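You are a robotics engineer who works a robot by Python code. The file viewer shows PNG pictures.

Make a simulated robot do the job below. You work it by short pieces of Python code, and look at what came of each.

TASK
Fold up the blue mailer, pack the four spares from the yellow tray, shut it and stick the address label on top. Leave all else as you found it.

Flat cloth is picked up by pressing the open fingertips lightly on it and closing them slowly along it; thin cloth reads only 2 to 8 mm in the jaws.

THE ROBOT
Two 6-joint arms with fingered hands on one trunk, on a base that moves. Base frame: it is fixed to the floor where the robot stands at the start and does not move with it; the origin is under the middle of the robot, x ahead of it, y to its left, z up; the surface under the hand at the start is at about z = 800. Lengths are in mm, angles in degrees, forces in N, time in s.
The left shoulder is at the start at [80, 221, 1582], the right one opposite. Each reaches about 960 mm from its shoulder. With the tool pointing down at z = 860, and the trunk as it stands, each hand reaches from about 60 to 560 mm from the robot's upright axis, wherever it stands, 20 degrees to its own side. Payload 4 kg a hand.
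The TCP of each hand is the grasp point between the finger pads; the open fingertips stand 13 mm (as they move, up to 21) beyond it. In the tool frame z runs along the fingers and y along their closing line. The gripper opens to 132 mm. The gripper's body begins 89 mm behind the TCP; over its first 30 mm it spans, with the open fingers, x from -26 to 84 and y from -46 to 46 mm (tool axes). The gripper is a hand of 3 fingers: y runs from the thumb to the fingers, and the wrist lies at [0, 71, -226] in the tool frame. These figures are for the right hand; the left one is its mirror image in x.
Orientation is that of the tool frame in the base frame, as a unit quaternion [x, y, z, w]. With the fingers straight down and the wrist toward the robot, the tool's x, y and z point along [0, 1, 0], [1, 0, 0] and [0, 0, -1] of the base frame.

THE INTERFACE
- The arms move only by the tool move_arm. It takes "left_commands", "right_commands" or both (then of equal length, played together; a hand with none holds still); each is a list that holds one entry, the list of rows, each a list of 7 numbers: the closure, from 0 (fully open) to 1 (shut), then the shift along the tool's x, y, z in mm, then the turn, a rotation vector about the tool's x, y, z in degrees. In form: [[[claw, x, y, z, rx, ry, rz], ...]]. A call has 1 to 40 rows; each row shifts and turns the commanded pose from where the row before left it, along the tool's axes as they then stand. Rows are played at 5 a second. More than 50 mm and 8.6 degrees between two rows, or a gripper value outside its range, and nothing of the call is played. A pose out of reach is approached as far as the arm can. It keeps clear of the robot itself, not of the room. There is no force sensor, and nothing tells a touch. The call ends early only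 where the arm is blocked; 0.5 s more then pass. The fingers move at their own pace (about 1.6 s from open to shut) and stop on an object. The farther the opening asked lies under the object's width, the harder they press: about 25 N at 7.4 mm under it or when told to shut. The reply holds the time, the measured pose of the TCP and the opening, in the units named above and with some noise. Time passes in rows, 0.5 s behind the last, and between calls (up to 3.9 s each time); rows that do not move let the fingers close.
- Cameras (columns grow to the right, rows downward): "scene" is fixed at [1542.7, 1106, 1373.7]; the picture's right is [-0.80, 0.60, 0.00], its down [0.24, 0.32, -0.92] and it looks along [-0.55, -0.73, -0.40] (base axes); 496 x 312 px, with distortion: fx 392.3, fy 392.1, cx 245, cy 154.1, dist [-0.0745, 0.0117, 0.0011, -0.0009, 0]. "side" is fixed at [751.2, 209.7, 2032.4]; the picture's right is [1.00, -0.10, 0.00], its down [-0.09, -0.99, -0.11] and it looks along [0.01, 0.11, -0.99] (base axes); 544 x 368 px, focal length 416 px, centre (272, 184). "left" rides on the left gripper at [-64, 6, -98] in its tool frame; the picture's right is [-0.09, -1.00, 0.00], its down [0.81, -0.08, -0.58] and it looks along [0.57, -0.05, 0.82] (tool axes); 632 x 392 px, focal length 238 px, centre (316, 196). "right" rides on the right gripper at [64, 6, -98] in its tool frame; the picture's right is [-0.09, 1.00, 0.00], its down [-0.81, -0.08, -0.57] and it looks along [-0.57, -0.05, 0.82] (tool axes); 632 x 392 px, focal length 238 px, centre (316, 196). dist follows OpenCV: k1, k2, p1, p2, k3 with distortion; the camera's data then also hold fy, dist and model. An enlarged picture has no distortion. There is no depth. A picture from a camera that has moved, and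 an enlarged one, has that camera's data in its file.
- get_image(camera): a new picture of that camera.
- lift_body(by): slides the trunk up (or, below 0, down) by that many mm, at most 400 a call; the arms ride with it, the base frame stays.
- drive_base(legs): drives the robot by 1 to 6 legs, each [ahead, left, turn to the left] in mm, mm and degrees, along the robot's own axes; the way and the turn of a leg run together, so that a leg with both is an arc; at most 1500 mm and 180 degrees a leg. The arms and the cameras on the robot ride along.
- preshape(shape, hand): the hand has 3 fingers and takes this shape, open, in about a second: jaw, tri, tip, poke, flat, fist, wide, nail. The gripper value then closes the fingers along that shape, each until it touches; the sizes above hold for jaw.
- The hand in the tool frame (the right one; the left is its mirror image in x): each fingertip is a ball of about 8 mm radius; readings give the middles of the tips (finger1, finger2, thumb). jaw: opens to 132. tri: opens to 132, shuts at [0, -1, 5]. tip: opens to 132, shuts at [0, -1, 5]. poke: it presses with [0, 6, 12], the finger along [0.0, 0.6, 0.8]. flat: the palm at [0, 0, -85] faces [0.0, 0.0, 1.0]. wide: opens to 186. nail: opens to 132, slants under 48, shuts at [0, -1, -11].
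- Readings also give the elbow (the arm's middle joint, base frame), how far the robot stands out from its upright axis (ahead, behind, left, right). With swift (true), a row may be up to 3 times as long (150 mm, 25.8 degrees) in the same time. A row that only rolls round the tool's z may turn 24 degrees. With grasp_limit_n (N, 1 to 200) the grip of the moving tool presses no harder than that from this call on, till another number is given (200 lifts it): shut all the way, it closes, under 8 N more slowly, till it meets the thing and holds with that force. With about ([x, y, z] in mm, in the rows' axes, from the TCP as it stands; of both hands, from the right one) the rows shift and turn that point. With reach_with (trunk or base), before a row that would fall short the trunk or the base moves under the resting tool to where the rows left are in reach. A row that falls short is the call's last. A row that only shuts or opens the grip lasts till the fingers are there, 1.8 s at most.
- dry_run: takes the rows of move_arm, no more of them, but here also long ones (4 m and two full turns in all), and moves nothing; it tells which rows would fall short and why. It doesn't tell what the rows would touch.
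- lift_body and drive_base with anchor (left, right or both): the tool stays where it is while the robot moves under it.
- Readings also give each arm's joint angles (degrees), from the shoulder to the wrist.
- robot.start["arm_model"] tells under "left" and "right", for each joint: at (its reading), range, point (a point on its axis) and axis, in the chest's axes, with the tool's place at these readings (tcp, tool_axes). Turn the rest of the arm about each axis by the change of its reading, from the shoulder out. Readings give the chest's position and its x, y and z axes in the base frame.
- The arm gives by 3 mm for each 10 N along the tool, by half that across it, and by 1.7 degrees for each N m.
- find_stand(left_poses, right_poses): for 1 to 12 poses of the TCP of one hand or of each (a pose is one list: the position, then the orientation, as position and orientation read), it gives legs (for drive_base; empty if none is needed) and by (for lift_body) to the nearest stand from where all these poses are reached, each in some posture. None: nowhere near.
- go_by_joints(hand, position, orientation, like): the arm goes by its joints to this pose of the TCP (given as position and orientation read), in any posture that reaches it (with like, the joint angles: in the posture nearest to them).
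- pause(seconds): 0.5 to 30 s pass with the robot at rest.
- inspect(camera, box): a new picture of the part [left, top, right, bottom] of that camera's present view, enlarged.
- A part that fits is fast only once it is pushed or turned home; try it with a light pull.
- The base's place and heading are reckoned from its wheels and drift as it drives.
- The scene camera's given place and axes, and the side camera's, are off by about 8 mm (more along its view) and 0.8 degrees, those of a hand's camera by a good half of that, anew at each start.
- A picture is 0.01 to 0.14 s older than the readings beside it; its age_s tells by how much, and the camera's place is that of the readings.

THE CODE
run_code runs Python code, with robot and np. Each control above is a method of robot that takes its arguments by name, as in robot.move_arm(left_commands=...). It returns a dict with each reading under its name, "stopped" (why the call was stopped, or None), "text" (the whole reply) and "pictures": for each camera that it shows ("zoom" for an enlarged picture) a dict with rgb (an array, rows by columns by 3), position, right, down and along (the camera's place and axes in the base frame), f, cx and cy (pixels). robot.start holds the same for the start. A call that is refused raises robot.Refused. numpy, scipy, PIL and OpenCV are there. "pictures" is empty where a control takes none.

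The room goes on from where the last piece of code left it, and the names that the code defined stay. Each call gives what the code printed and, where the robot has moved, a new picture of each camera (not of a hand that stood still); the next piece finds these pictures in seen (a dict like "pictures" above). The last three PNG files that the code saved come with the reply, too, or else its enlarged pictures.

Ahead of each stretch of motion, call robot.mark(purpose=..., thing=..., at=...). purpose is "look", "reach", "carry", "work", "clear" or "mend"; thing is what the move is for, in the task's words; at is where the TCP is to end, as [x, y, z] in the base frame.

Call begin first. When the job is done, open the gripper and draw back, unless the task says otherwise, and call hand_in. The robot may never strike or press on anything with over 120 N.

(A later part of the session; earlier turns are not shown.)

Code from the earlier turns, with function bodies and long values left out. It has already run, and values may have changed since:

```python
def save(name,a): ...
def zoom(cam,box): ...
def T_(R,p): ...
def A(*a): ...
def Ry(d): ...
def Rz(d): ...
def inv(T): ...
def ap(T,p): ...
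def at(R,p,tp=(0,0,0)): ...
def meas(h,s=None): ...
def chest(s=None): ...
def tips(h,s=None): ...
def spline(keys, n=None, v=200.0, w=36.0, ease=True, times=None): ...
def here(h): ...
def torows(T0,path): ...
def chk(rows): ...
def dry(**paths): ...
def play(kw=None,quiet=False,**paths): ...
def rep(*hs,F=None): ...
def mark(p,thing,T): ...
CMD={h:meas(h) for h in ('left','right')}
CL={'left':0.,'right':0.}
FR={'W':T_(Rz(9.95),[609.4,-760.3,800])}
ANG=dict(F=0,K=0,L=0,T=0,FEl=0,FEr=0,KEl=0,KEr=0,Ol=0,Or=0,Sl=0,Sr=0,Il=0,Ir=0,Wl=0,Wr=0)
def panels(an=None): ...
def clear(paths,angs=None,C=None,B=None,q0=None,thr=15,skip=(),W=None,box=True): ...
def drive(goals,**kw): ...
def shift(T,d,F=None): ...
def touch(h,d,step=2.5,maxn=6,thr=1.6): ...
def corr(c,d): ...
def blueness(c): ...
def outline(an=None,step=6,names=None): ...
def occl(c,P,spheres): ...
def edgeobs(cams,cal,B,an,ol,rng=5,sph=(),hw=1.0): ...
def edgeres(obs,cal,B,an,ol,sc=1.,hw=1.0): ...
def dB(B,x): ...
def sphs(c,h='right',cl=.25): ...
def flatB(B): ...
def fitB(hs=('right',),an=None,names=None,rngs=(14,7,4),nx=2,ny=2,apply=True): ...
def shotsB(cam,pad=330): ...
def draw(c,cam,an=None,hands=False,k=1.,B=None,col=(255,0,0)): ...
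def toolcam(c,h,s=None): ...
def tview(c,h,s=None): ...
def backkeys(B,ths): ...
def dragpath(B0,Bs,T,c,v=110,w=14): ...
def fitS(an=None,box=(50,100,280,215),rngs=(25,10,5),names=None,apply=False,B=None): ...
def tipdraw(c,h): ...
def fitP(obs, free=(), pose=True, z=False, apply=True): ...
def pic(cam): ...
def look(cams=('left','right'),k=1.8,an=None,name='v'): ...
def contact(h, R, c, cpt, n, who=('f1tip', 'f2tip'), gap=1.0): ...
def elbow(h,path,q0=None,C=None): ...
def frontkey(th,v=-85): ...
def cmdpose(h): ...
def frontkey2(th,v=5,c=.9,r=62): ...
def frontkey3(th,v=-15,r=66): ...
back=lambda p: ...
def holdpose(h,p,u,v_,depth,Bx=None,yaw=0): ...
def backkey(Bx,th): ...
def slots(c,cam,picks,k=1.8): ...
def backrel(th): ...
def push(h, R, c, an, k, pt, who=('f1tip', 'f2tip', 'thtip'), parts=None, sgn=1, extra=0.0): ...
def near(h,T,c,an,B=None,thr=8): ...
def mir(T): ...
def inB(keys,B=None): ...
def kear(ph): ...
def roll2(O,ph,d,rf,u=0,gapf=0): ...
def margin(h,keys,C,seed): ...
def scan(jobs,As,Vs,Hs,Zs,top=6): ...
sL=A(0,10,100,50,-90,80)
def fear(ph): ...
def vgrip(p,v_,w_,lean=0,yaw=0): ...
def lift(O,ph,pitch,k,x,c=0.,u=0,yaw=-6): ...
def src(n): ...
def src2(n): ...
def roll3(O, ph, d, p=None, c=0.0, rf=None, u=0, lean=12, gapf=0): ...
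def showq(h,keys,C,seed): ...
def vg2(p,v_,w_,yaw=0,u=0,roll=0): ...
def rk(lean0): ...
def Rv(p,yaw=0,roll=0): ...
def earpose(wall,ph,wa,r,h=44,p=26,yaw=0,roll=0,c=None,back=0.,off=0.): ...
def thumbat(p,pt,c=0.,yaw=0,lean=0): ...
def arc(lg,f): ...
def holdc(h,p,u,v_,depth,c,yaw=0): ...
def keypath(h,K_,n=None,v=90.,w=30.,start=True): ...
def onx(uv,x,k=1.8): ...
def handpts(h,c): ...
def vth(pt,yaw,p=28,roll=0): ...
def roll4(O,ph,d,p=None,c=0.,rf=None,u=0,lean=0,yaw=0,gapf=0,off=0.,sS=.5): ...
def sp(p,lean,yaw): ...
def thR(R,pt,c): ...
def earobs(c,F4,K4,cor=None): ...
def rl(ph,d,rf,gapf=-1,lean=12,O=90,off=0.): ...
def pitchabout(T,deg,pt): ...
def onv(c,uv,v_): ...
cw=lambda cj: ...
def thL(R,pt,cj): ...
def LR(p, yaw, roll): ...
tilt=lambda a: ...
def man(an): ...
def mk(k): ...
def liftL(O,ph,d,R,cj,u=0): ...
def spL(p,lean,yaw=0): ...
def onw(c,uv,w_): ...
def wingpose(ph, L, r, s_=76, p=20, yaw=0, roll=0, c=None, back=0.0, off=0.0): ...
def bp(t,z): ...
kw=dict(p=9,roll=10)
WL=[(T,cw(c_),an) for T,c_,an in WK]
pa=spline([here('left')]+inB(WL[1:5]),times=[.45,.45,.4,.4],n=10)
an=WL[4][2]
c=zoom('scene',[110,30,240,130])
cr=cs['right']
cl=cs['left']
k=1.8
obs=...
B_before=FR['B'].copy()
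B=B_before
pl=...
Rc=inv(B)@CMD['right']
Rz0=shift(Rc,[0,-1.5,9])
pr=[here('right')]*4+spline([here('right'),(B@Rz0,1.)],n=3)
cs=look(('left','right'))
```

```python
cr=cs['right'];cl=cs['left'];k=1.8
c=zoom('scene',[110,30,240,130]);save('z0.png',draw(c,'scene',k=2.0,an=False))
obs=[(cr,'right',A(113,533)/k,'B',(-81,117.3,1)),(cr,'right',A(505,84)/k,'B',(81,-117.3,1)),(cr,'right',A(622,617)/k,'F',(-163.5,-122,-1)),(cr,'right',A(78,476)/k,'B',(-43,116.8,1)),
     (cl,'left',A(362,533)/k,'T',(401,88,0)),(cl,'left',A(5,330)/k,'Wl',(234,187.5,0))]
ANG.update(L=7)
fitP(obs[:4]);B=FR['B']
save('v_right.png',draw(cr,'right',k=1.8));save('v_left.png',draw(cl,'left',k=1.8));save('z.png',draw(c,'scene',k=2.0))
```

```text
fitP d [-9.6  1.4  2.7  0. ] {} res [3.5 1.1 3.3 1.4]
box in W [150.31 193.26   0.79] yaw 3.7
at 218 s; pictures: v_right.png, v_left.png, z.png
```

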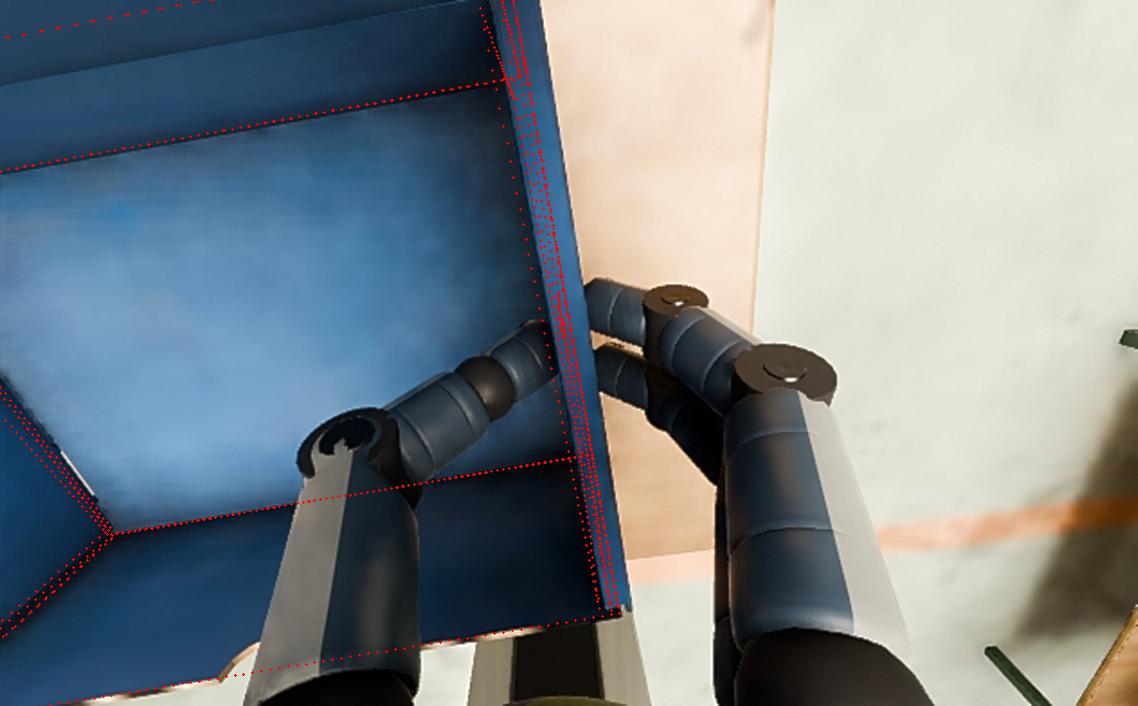

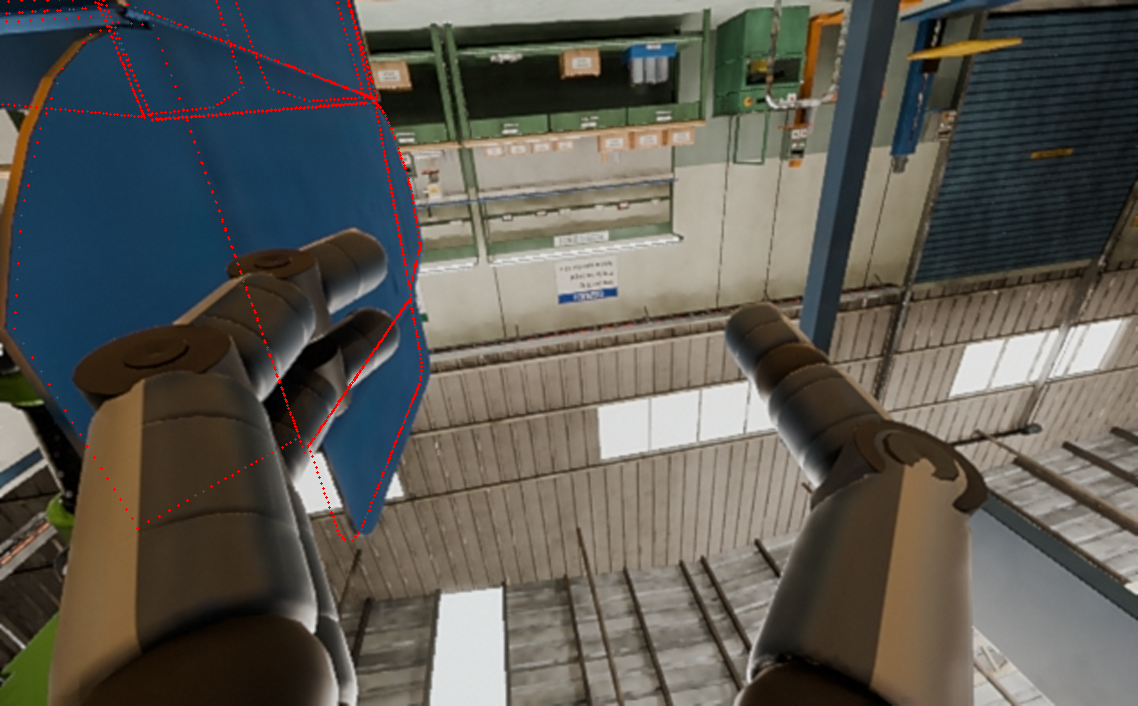

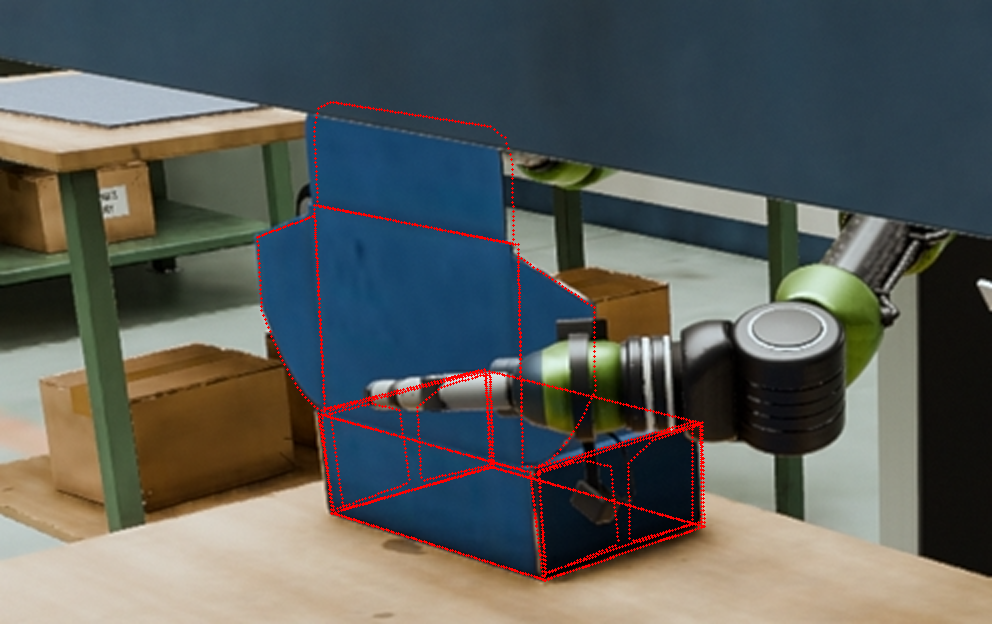

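```python
B=FR['B'];CMD['right']=cmdpose('right');ANG.update(L=6,Wl=4)
Rc=inv(B)@CMD['right']
H1=holdc('right',75,-20,-24,8,0.)
ks=[here('right'),(B@shift(Rc,[0,0,3]),.84),(B@shift(Rc,[-6,4,44]),.7),(B@T_(sp(90,14,0),[-14,-70,118]),.42),(shift(H1,[0,-2,88],B),.15),(shift(H1,[0,0,30]),0.),(H1,0.)]
pr=spline(ks,times=[.35,.4,.45,.4,.45,.45],n=14)
q=clear(dict(right=pr,left=[here('left')]),skip=('B','table','FEr','KEr'),thr=22)
print(near('right',inv(B)@H1,0,dict(L=24,Wl=100),thr=30))
```

```text
right n 14 max err 0.0 qmin [-26.   5.  87.  31. -88. 101.] qmax [-14.   6. 105.  34. -67. 109.] end [-26.   6.  87.  33. -67. 101.] maxstep 4
left n 14 max err 0.0 qmin [ 24.  38.  32.  99. -66. 145.] qmax [ 24.  38.  32.  99. -66. 145.] end [ 24.  38.  32.  99. -66. 145.] maxstep 0
  near: r fing-Ir 3@0; r tip-Ir -2@0; r cam-L 16@1; r fing-Or 1@0; r tip-Or -3@0; r fing-Sr 12@0; r tip-Sr 12@3; r cam-Wr 15@1
['B-f2tip -9', 'F-body 24', 'L-cam 27', 'FEr-f1tip 15', 'KEr-f1tip 16', 'Or-f2tip 17', 'Ir-f1tip 11']
at 218 s; pictures: scene, side
```

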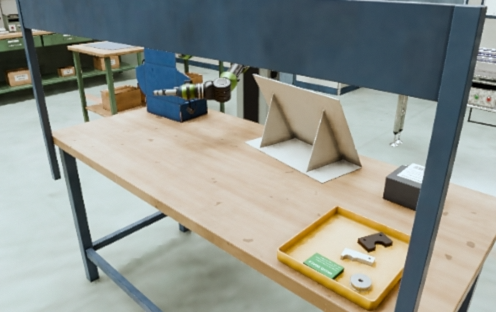

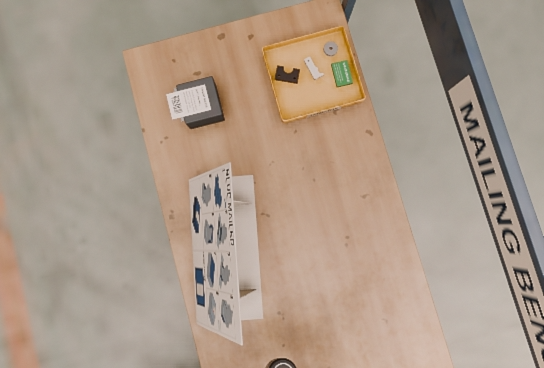

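```python
H1=holdc('right',75,-20,-14,8,0.)
ks=[here('right'),(B@shift(Rc,[0,0,3]),.84),(B@shift(Rc,[-8,4,46]),.7),(B@T_(sp(90,14,0),[-16,-66,122]),.42),(shift(H1,[0,-2,90],B),.15),(shift(H1,[0,0,30]),0.),(H1,0.)]
pr=spline(ks,times=[.35,.4,.45,.4,.45,.45],n=15)
mark('reach','floor of the blue mailer',H1)
r=play(right=pr)
cs=look(('left','right'))
```

```text
right tcp [-14.89 -11.87  14.81] err [0.48 2.53 8.3 ] ang 0.3 gap 130.3 q [-27.   6.  88.  32. -67. 103.] 
   tips [[-2.3, -85.1, 14.6], [-25.7, -86.2, 8.0], [-13.3, 61.7, 9.4]]
t 221.6 chest z 1421.4
at 222 s; pictures: scene, right, side, v_left.png, v_right.png
```

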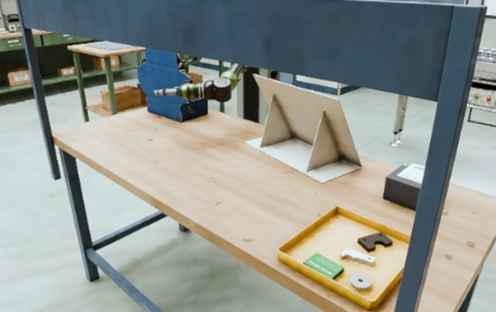

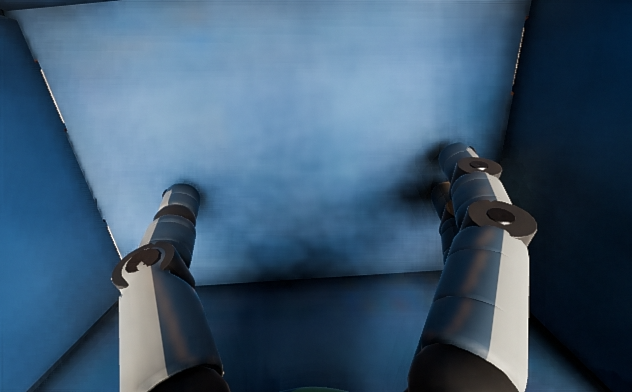

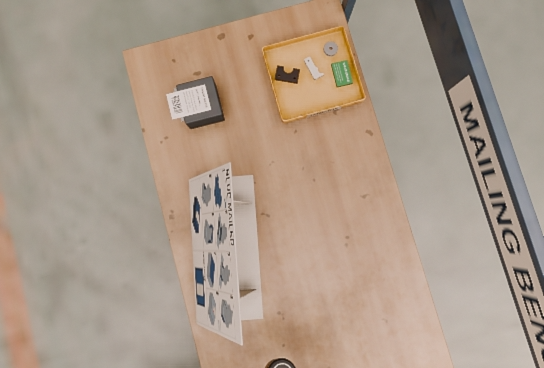

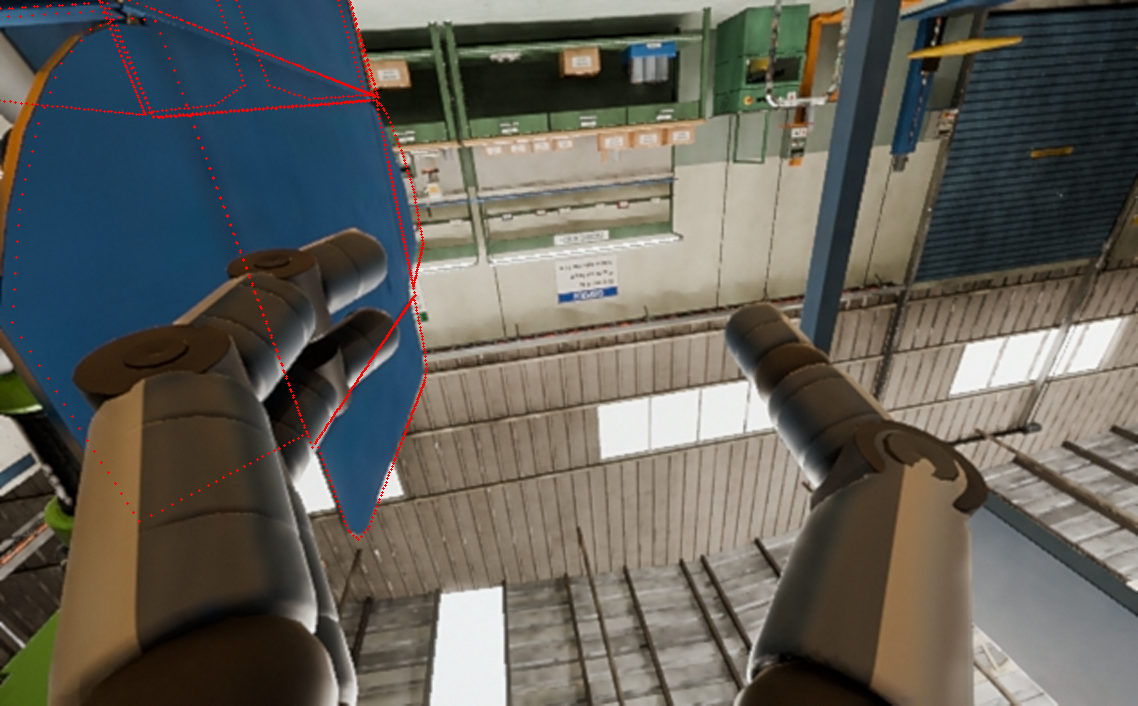

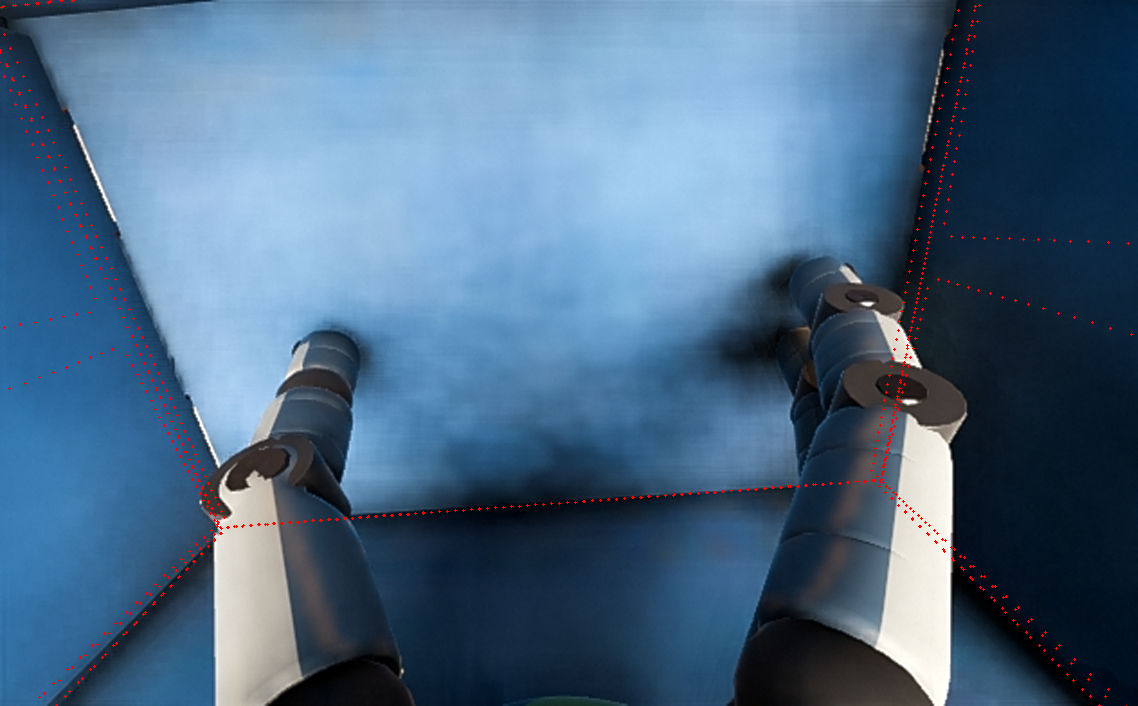

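```python
B=FR['B'];CMD['left']=cmdpose('left')
WK=[wingpose(4,6,65,c=.28,off=8,yaw=10,s_=82,**kw),wingpose(18,14,65,c=.27,yaw=9,s_=80,**kw),wingpose(34,19,63,c=.25,yaw=7,s_=80,**kw),wingpose(58,18,59,c=.25,yaw=5,s_=80,**kw)]
WL=[(T,cw(c_),an) for T,c_,an in WK]
for T,c_,an in WL: print(T[:3,3].round(0),round(c_,2),near('left',T,c_,an,thr=8))
pa=spline([here('left')]+inB(WL),times=[.35,.5,.45,.45],n=10)
mark('work','left wing of the lid',pa[-1][0])
r=play(left=pa)
an=WL[-1][2]
cs=look(('left','right'),an=an)
c=zoom('scene',[110,30,240,130]); save('z.png',draw(c,'scene',k=2.0,an=an))
```

```text
[154. 193. 175.] 0.49 ['Wl-f2 7']
[116. 190. 169.] 0.48 ['Wl-f2 -0']
[ 95. 181. 162.] 0.47 ['Wl-f2tip -0']
[ 80. 162. 159.] 0.47 ['Wl-f2tip -0']
left tcp [ 80.2  162.47 159.51] err [0.08 0.9  0.79] ang 0.2 gap 99.3 q [ 27.  14.  68.  92. -70. 159.] 
   tips [[26.1, 156.3, 137.1], [22.0, 152.8, 160.3], [139.2, 162.6, 169.1]]
t 224.2 chest z 1421.2
at 224 s; pictures: scene, left, side, v_left.png, v_right.png, z.png
```

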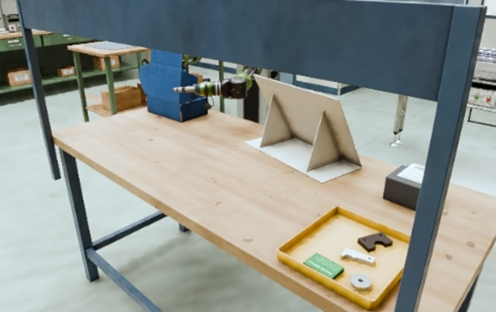

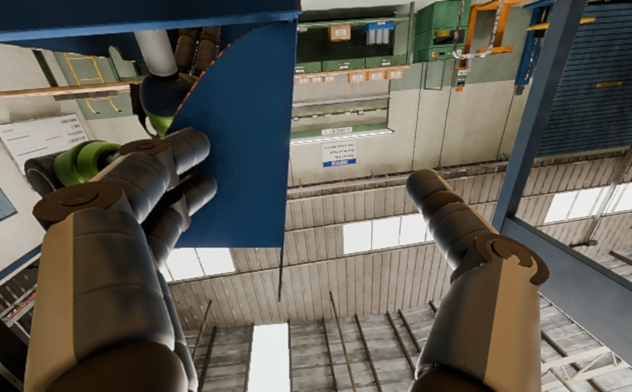

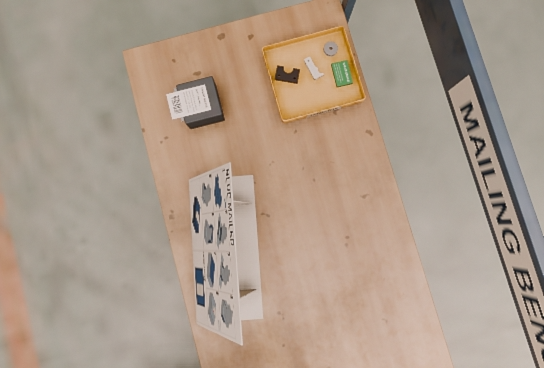

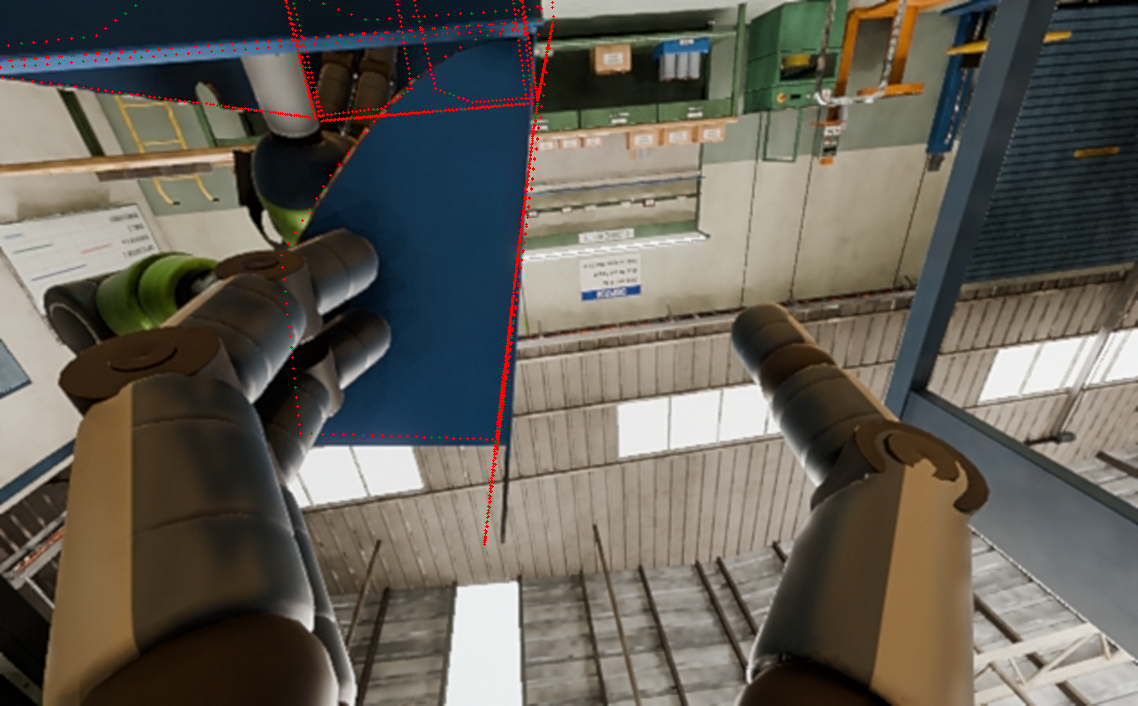

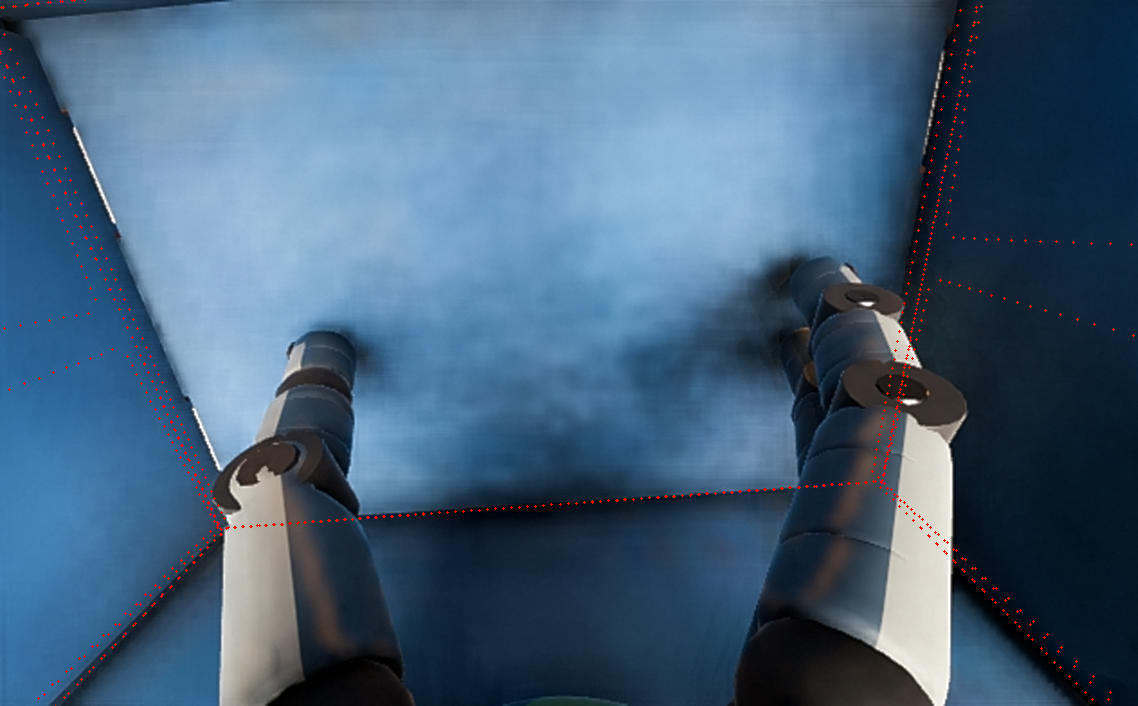

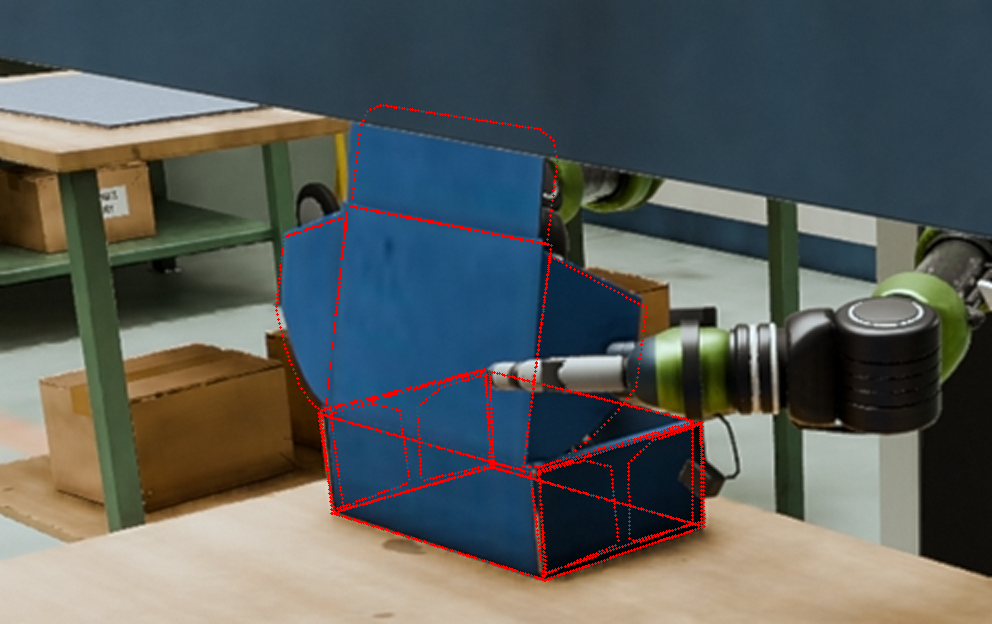

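```python
WK2=[wingpose(90,12,53,c=.27,yaw=3,s_=80,**kw),wingpose(118,6,47,back=14,s_=80,**kw),wingpose(140,3,44,s_=80,**kw),wingpose(160,3,43,s_=80,**kw)]
WL2=[(T,cw(c_),an) for T,c_,an in WK2]
pa=spline([here('left')]+inB(WL2),times=[.45,.6,.5,.5],n=12)
q=clear(dict(left=pa,right=[here('right')]),dict(L=3,Wl=160),skip=('B','table','L','Wl','Or','Ir','FEr','KEr'),thr=30)
print(near('right',inv(B)@meas('right'),0,dict(L=3,Wl=135),thr=30))
r=play(left=pa)
an=WL2[-1][2]
cs=look(('left',),an=an)
```

```text
left n 12 max err 0.0 qmin [ 18.  13.  67.  92. -70. 158.] qmax [ 27.  15.  70.  92. -66. 160.] end [ 18.  14.  69.  92. -66. 160.] maxstep 1
right n 12 max err 0.0 qmin [-27.   7.  85.  33. -66. 101.] qmax [-27.   7.  85.  33. -66. 101.] end [-27.   7.  85.  33. -66. 101.] maxstep 0
  near: r body-F 24@0; r fing-F 26@0
['B-thtip -1', 'F-f2 28', 'FEr-f2tip 27', 'KEr-f1tip 28', 'Or-f2tip 29', 'Ir-f2tip 23']
left tcp [ 79.68  81.8  166.61] err [-0.53  0.48  0.79] ang 0.2 gap 29.2 q [ 18.  13.  72.  92. -65. 160.] 
   tips [[59.0, 80.2, 150.8], [57.3, 75.8, 174.1], [98.9, 78.2, 170.6]]
t 227.3 chest z 1421.2
at 227 s; pictures: scene, left, side, v_left.png
```

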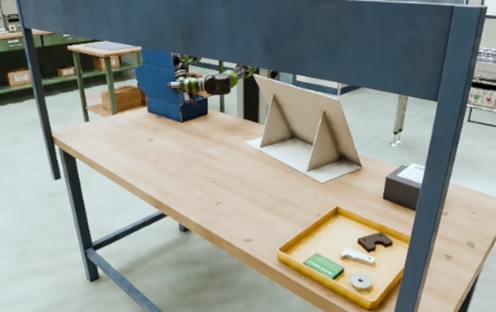

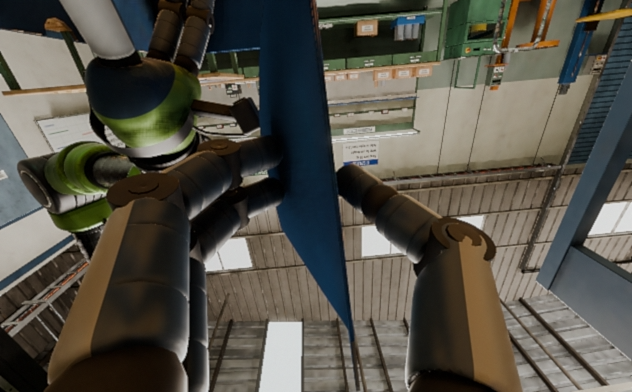

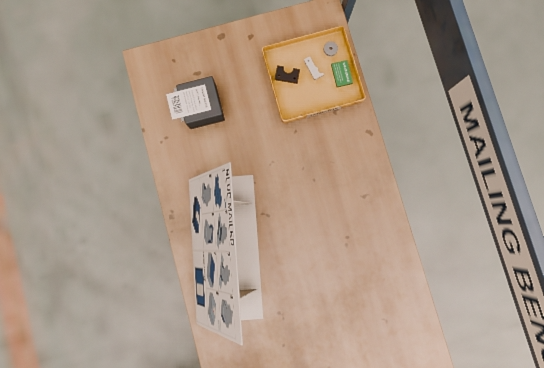

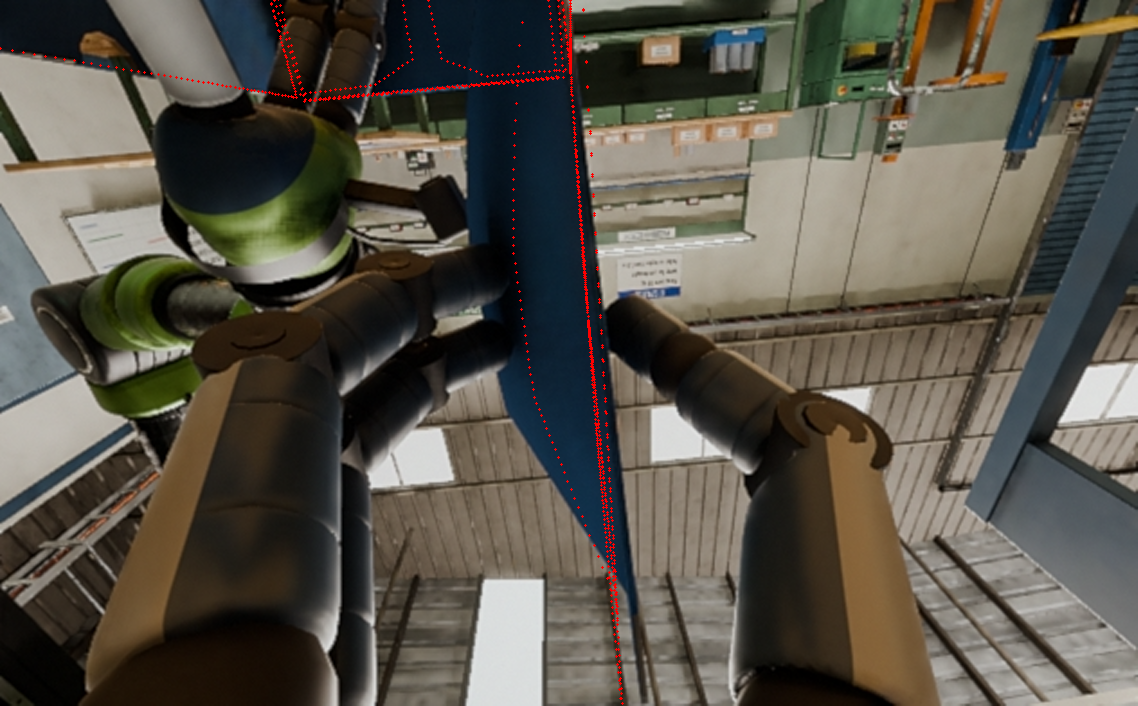

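```python
Lc=inv(B)@CMD['left'];c1=CL['left']+.71*.078
r=play(left=[(B@shift(Lc,[2.5,-1,0]),c1-.02),(B@shift(Lc,[4,-2,0]),c1),(B@shift(Lc,[4,-2,0]),c1)])
an=dict(L=2,Wl=160)
cs=look(('left',),an=an)
```

```text
left tcp [ 82.88  78.45 166.01] err [-1.33 -0.87  0.19] ang 0.4 gap 12.7 q [ 18.  14.  70.  92. -65. 160.] 
   tips [[71.2, 77.0, 151.8], [70.6, 74.6, 175.5], [92.5, 77.7, 167.9]]
t 229.4 chest z 1421.4
at 229 s; pictures: scene, left, side, v_left.png
```

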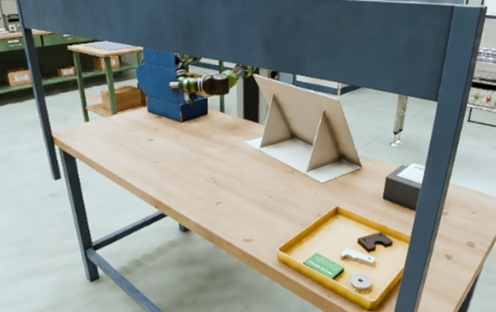

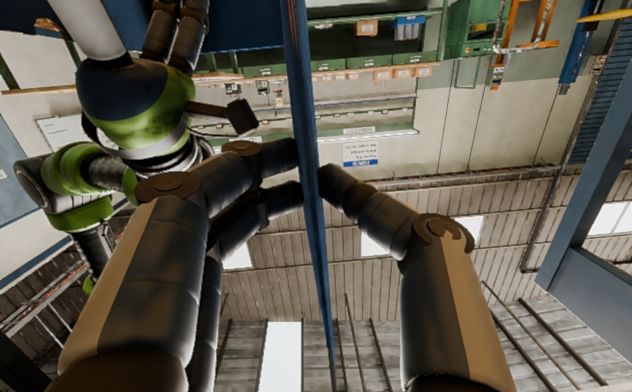

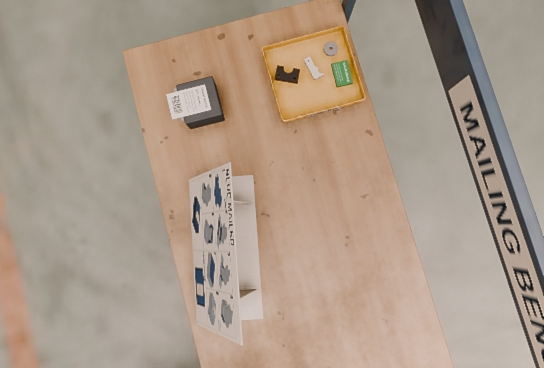

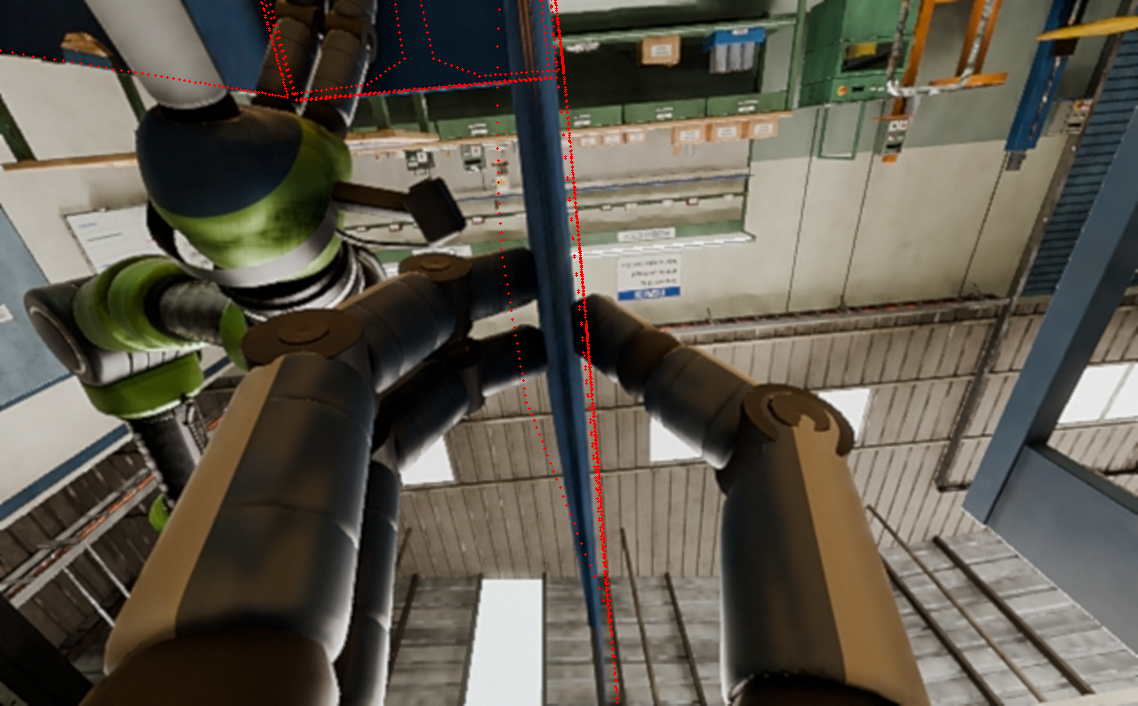

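```python
B=FR['B'];C=chest();CMD['left']=cmdpose('left');CMD['right']=cmdpose('right');ANG.update(L=4,Wl=90,T=-2)
def flappose(T_a,L,off=15,dep=52,v_=88,p=5,yaw=4,c=1.):
    # left-hand convention; mirror for the right
    an=dict(L=L,T=T_a);Tp=panels(an)['T'][0];a=ap(Tp,[324+dep,v_,0]);lam=ANG['K']+L-90+T_a
    R=Ry(-(lam+off))@Rv(p,yaw,0)
    return at(R,a,[0,0,4]),c,an
def mr(k): return mir(k[0]),k[1],{(n[:-1]+'r' if n.endswith('l') else n):v for n,v in k[2].items()}
FK=[mr(flappose(0,4,off=24,v_=135,c=.68)),mr(flappose(0,4,off=24,c=.68)),mr(flappose(10,4,off=22)),mr(flappose(35,4,off=15)),mr(flappose(70,3,off=10)),mr(flappose(101,2,off=8))]
for T,c_,an in FK: print(T[:3,3].round(0),round(c_,2),near('right',T,c_,an,thr=14))
showq('right',inB(FK),C,[16,20,50,90,-60,150])
HL=holdc('left',75,-22,14,8,0.)
print(near('left',inv(B)@HL,.29,dict(L=20),thr=25));showq('left',[(HL,0)],C,sL)
print([near('left',inv(B)@HL,.29,k[2],thr=25) for k in FK[-2:]])
```

```text
[  85. -139.  294.] 0.68 []
[ 85. -92. 294.] 0.68 ['T-f1tip 12', 'Wr-cam 12']
[ 76. -92. 293.] 1.0 ['T-f1tip -6', 'Wr-cam 13']
[ 55. -92. 284.] 1.0 ['T-f1tip -5', 'Wr-cam 12']
[ 39. -92. 260.] 1.0 ['T-f1tip -3', 'Wr-cam 12']
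[ 40. -92. 233.] 1.0 ['T-f1tip -3']
    r [ 10.  14.  84. 100. -59. 161.] e0 elbow [ 202. -245. -355.]
    r [  4.  13.  86. 100. -54. 160.] e0 elbow [ 195. -232. -357.]
    r [  4.  12.  85. 108. -56. 148.] e0 elbow [ 189. -231. -359.]
    r [  4.  11.  81. 122. -66. 124.] e0 elbow [ 183. -231. -361.]
    r [  4.  16.  65. 133. -90.  93.] e0 elbow [ 213. -233. -351.]
    r [   3.   28.   41.  128. -117.   62.] e0 elbow [ 283. -236. -314.]
['B-f2tip -9', 'F-body 23', 'FEl-f1tip 24', 'Il-f2tip 21']
    l [-13.  -1.  94.  36. -71.  96.] e0 elbow [ 108.  211. -375.]
[['B-f2tip -9', 'F-body 23', 'FEl-f1tip 24', 'Il-f2tip 21'], ['B-f2tip -9', 'F-body 23', 'FEl-f1tip 24', 'Il-f2tip 21']]
at 229 s; pictures: scene, side
```

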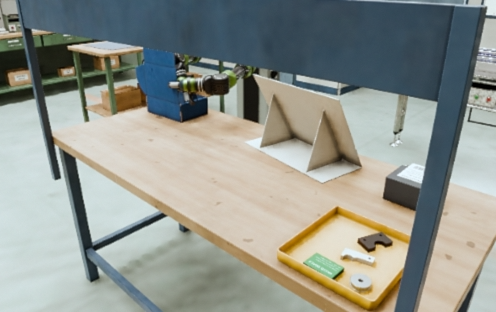

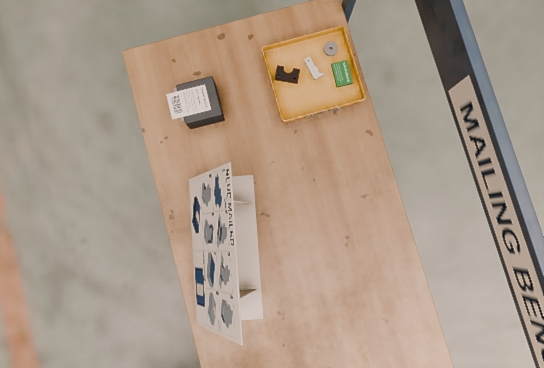

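```python
def flappose(T_a,L,off=15,dep=52,v_=88,p=6,yaw=4,c=1.):
    an=dict(L=L,T=T_a);Tp=panels(an)['T'][0];a=ap(Tp,[324+dep,v_,0]);lam=ANG['K']+L-90+T_a
    R=Rz(yaw)@Ry(-(lam+off))@Rv(p,0,0)
    return at(R,a,[0,0,4]),c,an
FK=[mr(flappose(-2,4,off=26,v_=140,c=.62)),mr(flappose(-2,4,off=26,c=.62)),mr(flappose(10,4,off=22)),mr(flappose(35,4,off=15,yaw=6)),mr(flappose(70,3,off=10,yaw=11)),mr(flappose(101,2,off=6,yaw=17))]
for T,c_,an in FK: print(T[:3,3].round(0),round(c_,2),near('right',T,c_,an,thr=14))
showq('right',inB(FK)[3:],C,[4,11,81,122,-66,124])
Rc=inv(B)@CMD['right']
def LRr(p,yaw,roll): return mir(T_(LR(p,yaw,roll),[0,0,0]))[:3,:3]
ksr=[here('right'),(B@shift(Rc,[0,0,40]),.1),(B@T_(sp(88,16,0),[-22,-28,125]),.35),(B@T_(LRr(62,16,72),[-15,-100,215]),.55),(B@T_(LRr(28,10,44),[35,-150,285]),.62),(B@FK[0][0],.62),(B@FK[1][0],.62)]
pr=spline(ksr,v=200,w=38)
rel=[wingpose(140,4,44,s_=80,back=3,**kw),wingpose(110,5,47,s_=80,back=12,**kw),wingpose(88,5,50,s_=80,c=.4,off=8,**kw)]
ksl=[here('left')]+[(B@T,cw(c_)) for T,c_,an in rel]+[(B@T_(LR(20,8,24),[20,170,185]),cw(.45)),(B@T_(LR(52,14,60),[-40,125,195]),cw(.4)),(B@T_(spL(82,16),[-38,45,165]),cw(.25)),(shift(HL,[-4,0,95],B),cw(.1)),(shift(HL,[0,0,30]),cw(0)),(HL,cw(0))]
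pl=spline(ksl,times=[.45,.4,.35,.6,1.2,1.2,.45,.45,.4],n=29)
print(len(pl),len(pr))
an=[dict(Wl=165)]*2+[dict(Wl=135)]*2+[dict(Wl=105)]*2+[dict(Wl=90)]
q=clear(dict(left=pl,right=pr),an,skip=('B','table','FEr','KEr','FEl','KEl'),thr=22)
r=dry(left=pl,right=pr)
```

```text
[  87. -144.  294.] 0.62 []
[ 87. -92. 294.] 0.62 []
[ 76. -92. 293.] 1.0 ['T-f1tip -6']
[ 55. -92. 284.] 1.0 ['T-f1tip -5']
[ 39. -92. 260.] 1.0 ['T-f1tip -3']
[ 38. -92. 233.] 1.0 ['T-f1tip -3']
    r [  4.   8.  87. 118. -61. 125.] e0 elbow [ 165. -230. -366.]
    r [  4.   7.  79. 130. -78.  89.] e0 elbow [ 162. -229. -367.]
    r [  4.  10.  69. 130. -94.  60.] e0 elbow [ 180. -230. -362.]
29 22
left n 29 max err 0.0 qmin [-13.  -5.  66.  34. -91.  96.] qmax [ 31.  17. 121.  93. -65. 160.] end [-13.  -1.  94.  36. -71.  96.] maxstep 10
right n 29 max err 0.0 qmin [-27.   4.  86.  32. -82. 103.] qmax [ 12.  14. 115.  97. -53. 162.] end [  4.  12.  88.  96. -53. 162.] maxstep 7
  near: l tip-Il 21@27; l fing-L 5@0; l tip-L 1@0; l fing-Wl 1@4; l tip-Wl -5@2; r fing-T 18@20; r tip-T 14@20; r cam-Wr 18@21
DRY: every row is in reach
left fingertips at the last pose, as now bent (base frame): [[718.0, -510.0, 807.0], [696.0, -518.0, 802.0], [711.0, -534.0, 806.0]]
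right fingertips at the last pose, as now bent (base frame): [[774.0, -611.0, 1054.0], [763.0, -611.0, 1075.0], [901.0, -589.0, 1126.0]]
at 229 s; pictures: scene, side
```

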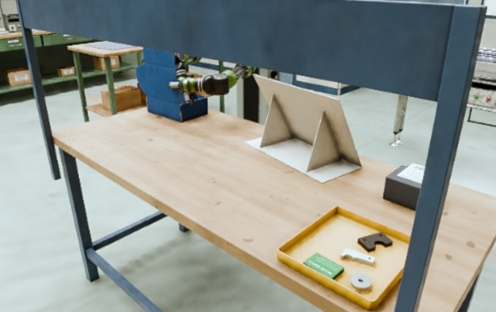

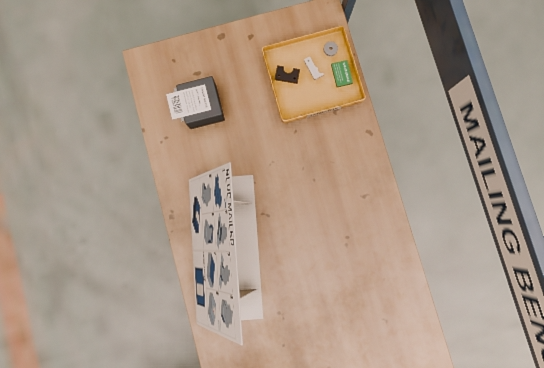

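```python
pr=[here('right')]*6+spline(ksr[:-1],v=200,w=38)
print(len(pr))
q=clear(dict(left=pl,right=pr),an,skip=('B','table','FEr','KEr','FEl','KEl','Wl','L'),thr=30)
```

```text
27
left n 29 max err 0.0 qmin [-13.  -5.  66.  34. -91.  96.] qmax [ 31.  17. 121.  93. -65. 160.] end [-13.  -1.  94.  36. -71.  96.] maxstep 10
right n 29 max err 0.0 qmin [-27.   4.  85.  32. -82. 101.] qmax [ 12.  14. 115.  97. -59. 162.] end [ 10.  14.  86.  97. -59. 162.] maxstep 7
  near: l body-F 23@28; l fing-F 24@28; l fing-Il 23@28; l tip-Il 21@27; l fing-Ol 29@28; l tip-Ol 27@28; l fing-Sl 29@24; l tip-Sl 30@24; r body-F 24@0; r fing-F 25@0; r fing-Ir 22@0; r tip-Ir 21@0; r fing-Or 28@0; r tip-Or 27@0; r tip-T 27@23
at 229 s; pictures: none, as the robot has not moved
```

```python
mark('reach','tuck flap of the lid',pr[-1][0])
r=play(left=pl,right=pr)
cs=look(('left','right'))
c=zoom('scene',[110,30,240,130]); save('z.png',draw(c,'scene',k=2.0))
```

```text
Traceback (most recent call last):
  File "code156", line 3, in <module>
    r=play(left=pl,right=pr)
AssertionError: ('left', np.float64(34.80355688959616), np.float64(9.277359587058804))
at 229 s; pictures: none, as the robot has not moved
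```

```python
pl=spline(ksl,times=[.45,.4,.35,.6,1.35,1.35,.45,.45,.4],n=32)
print(chk(torows(CMD['left'],pl)),chk(torows(CMD['right'],pr)))
r=play(left=pl,right=pr)
cs=look(('left','right'))
c=zoom('scene',[110,30,240,130]); save('z.png',draw(c,'scene',k=2.0))
```

```text
(np.float64(35.341553617730895), np.float64(7.83713270045957)) (np.float64(41.52588920050503), np.float64(7.160303371005664))
left tcp [-17.32  13.63  15.31] err [ 0.05 -0.77  8.8 ] ang 0.5 gap 131.6 q [-14.  -1.  96.  35. -72.  97.] 
   tips [[-4.9, 87.0, 15.9], [-27.1, 89.1, 9.8], [-16.0, -62.6, 9.4]]
right tcp [  85.64 -142.08  295.51] err [-0.88  1.88  1.31] ang 0.2 gap 49.9 q [ 10.  13.  87.  97. -59. 163.] 
   tips [[61.1, -136.1, 271.2], [50.9, -133.2, 292.2], [116.6, -140.5, 309.0]]
t 237.2 chest z 1422.6
at 237 s; pictures: scene, right, left, side, v_left.png, v_right.png, z.png
```

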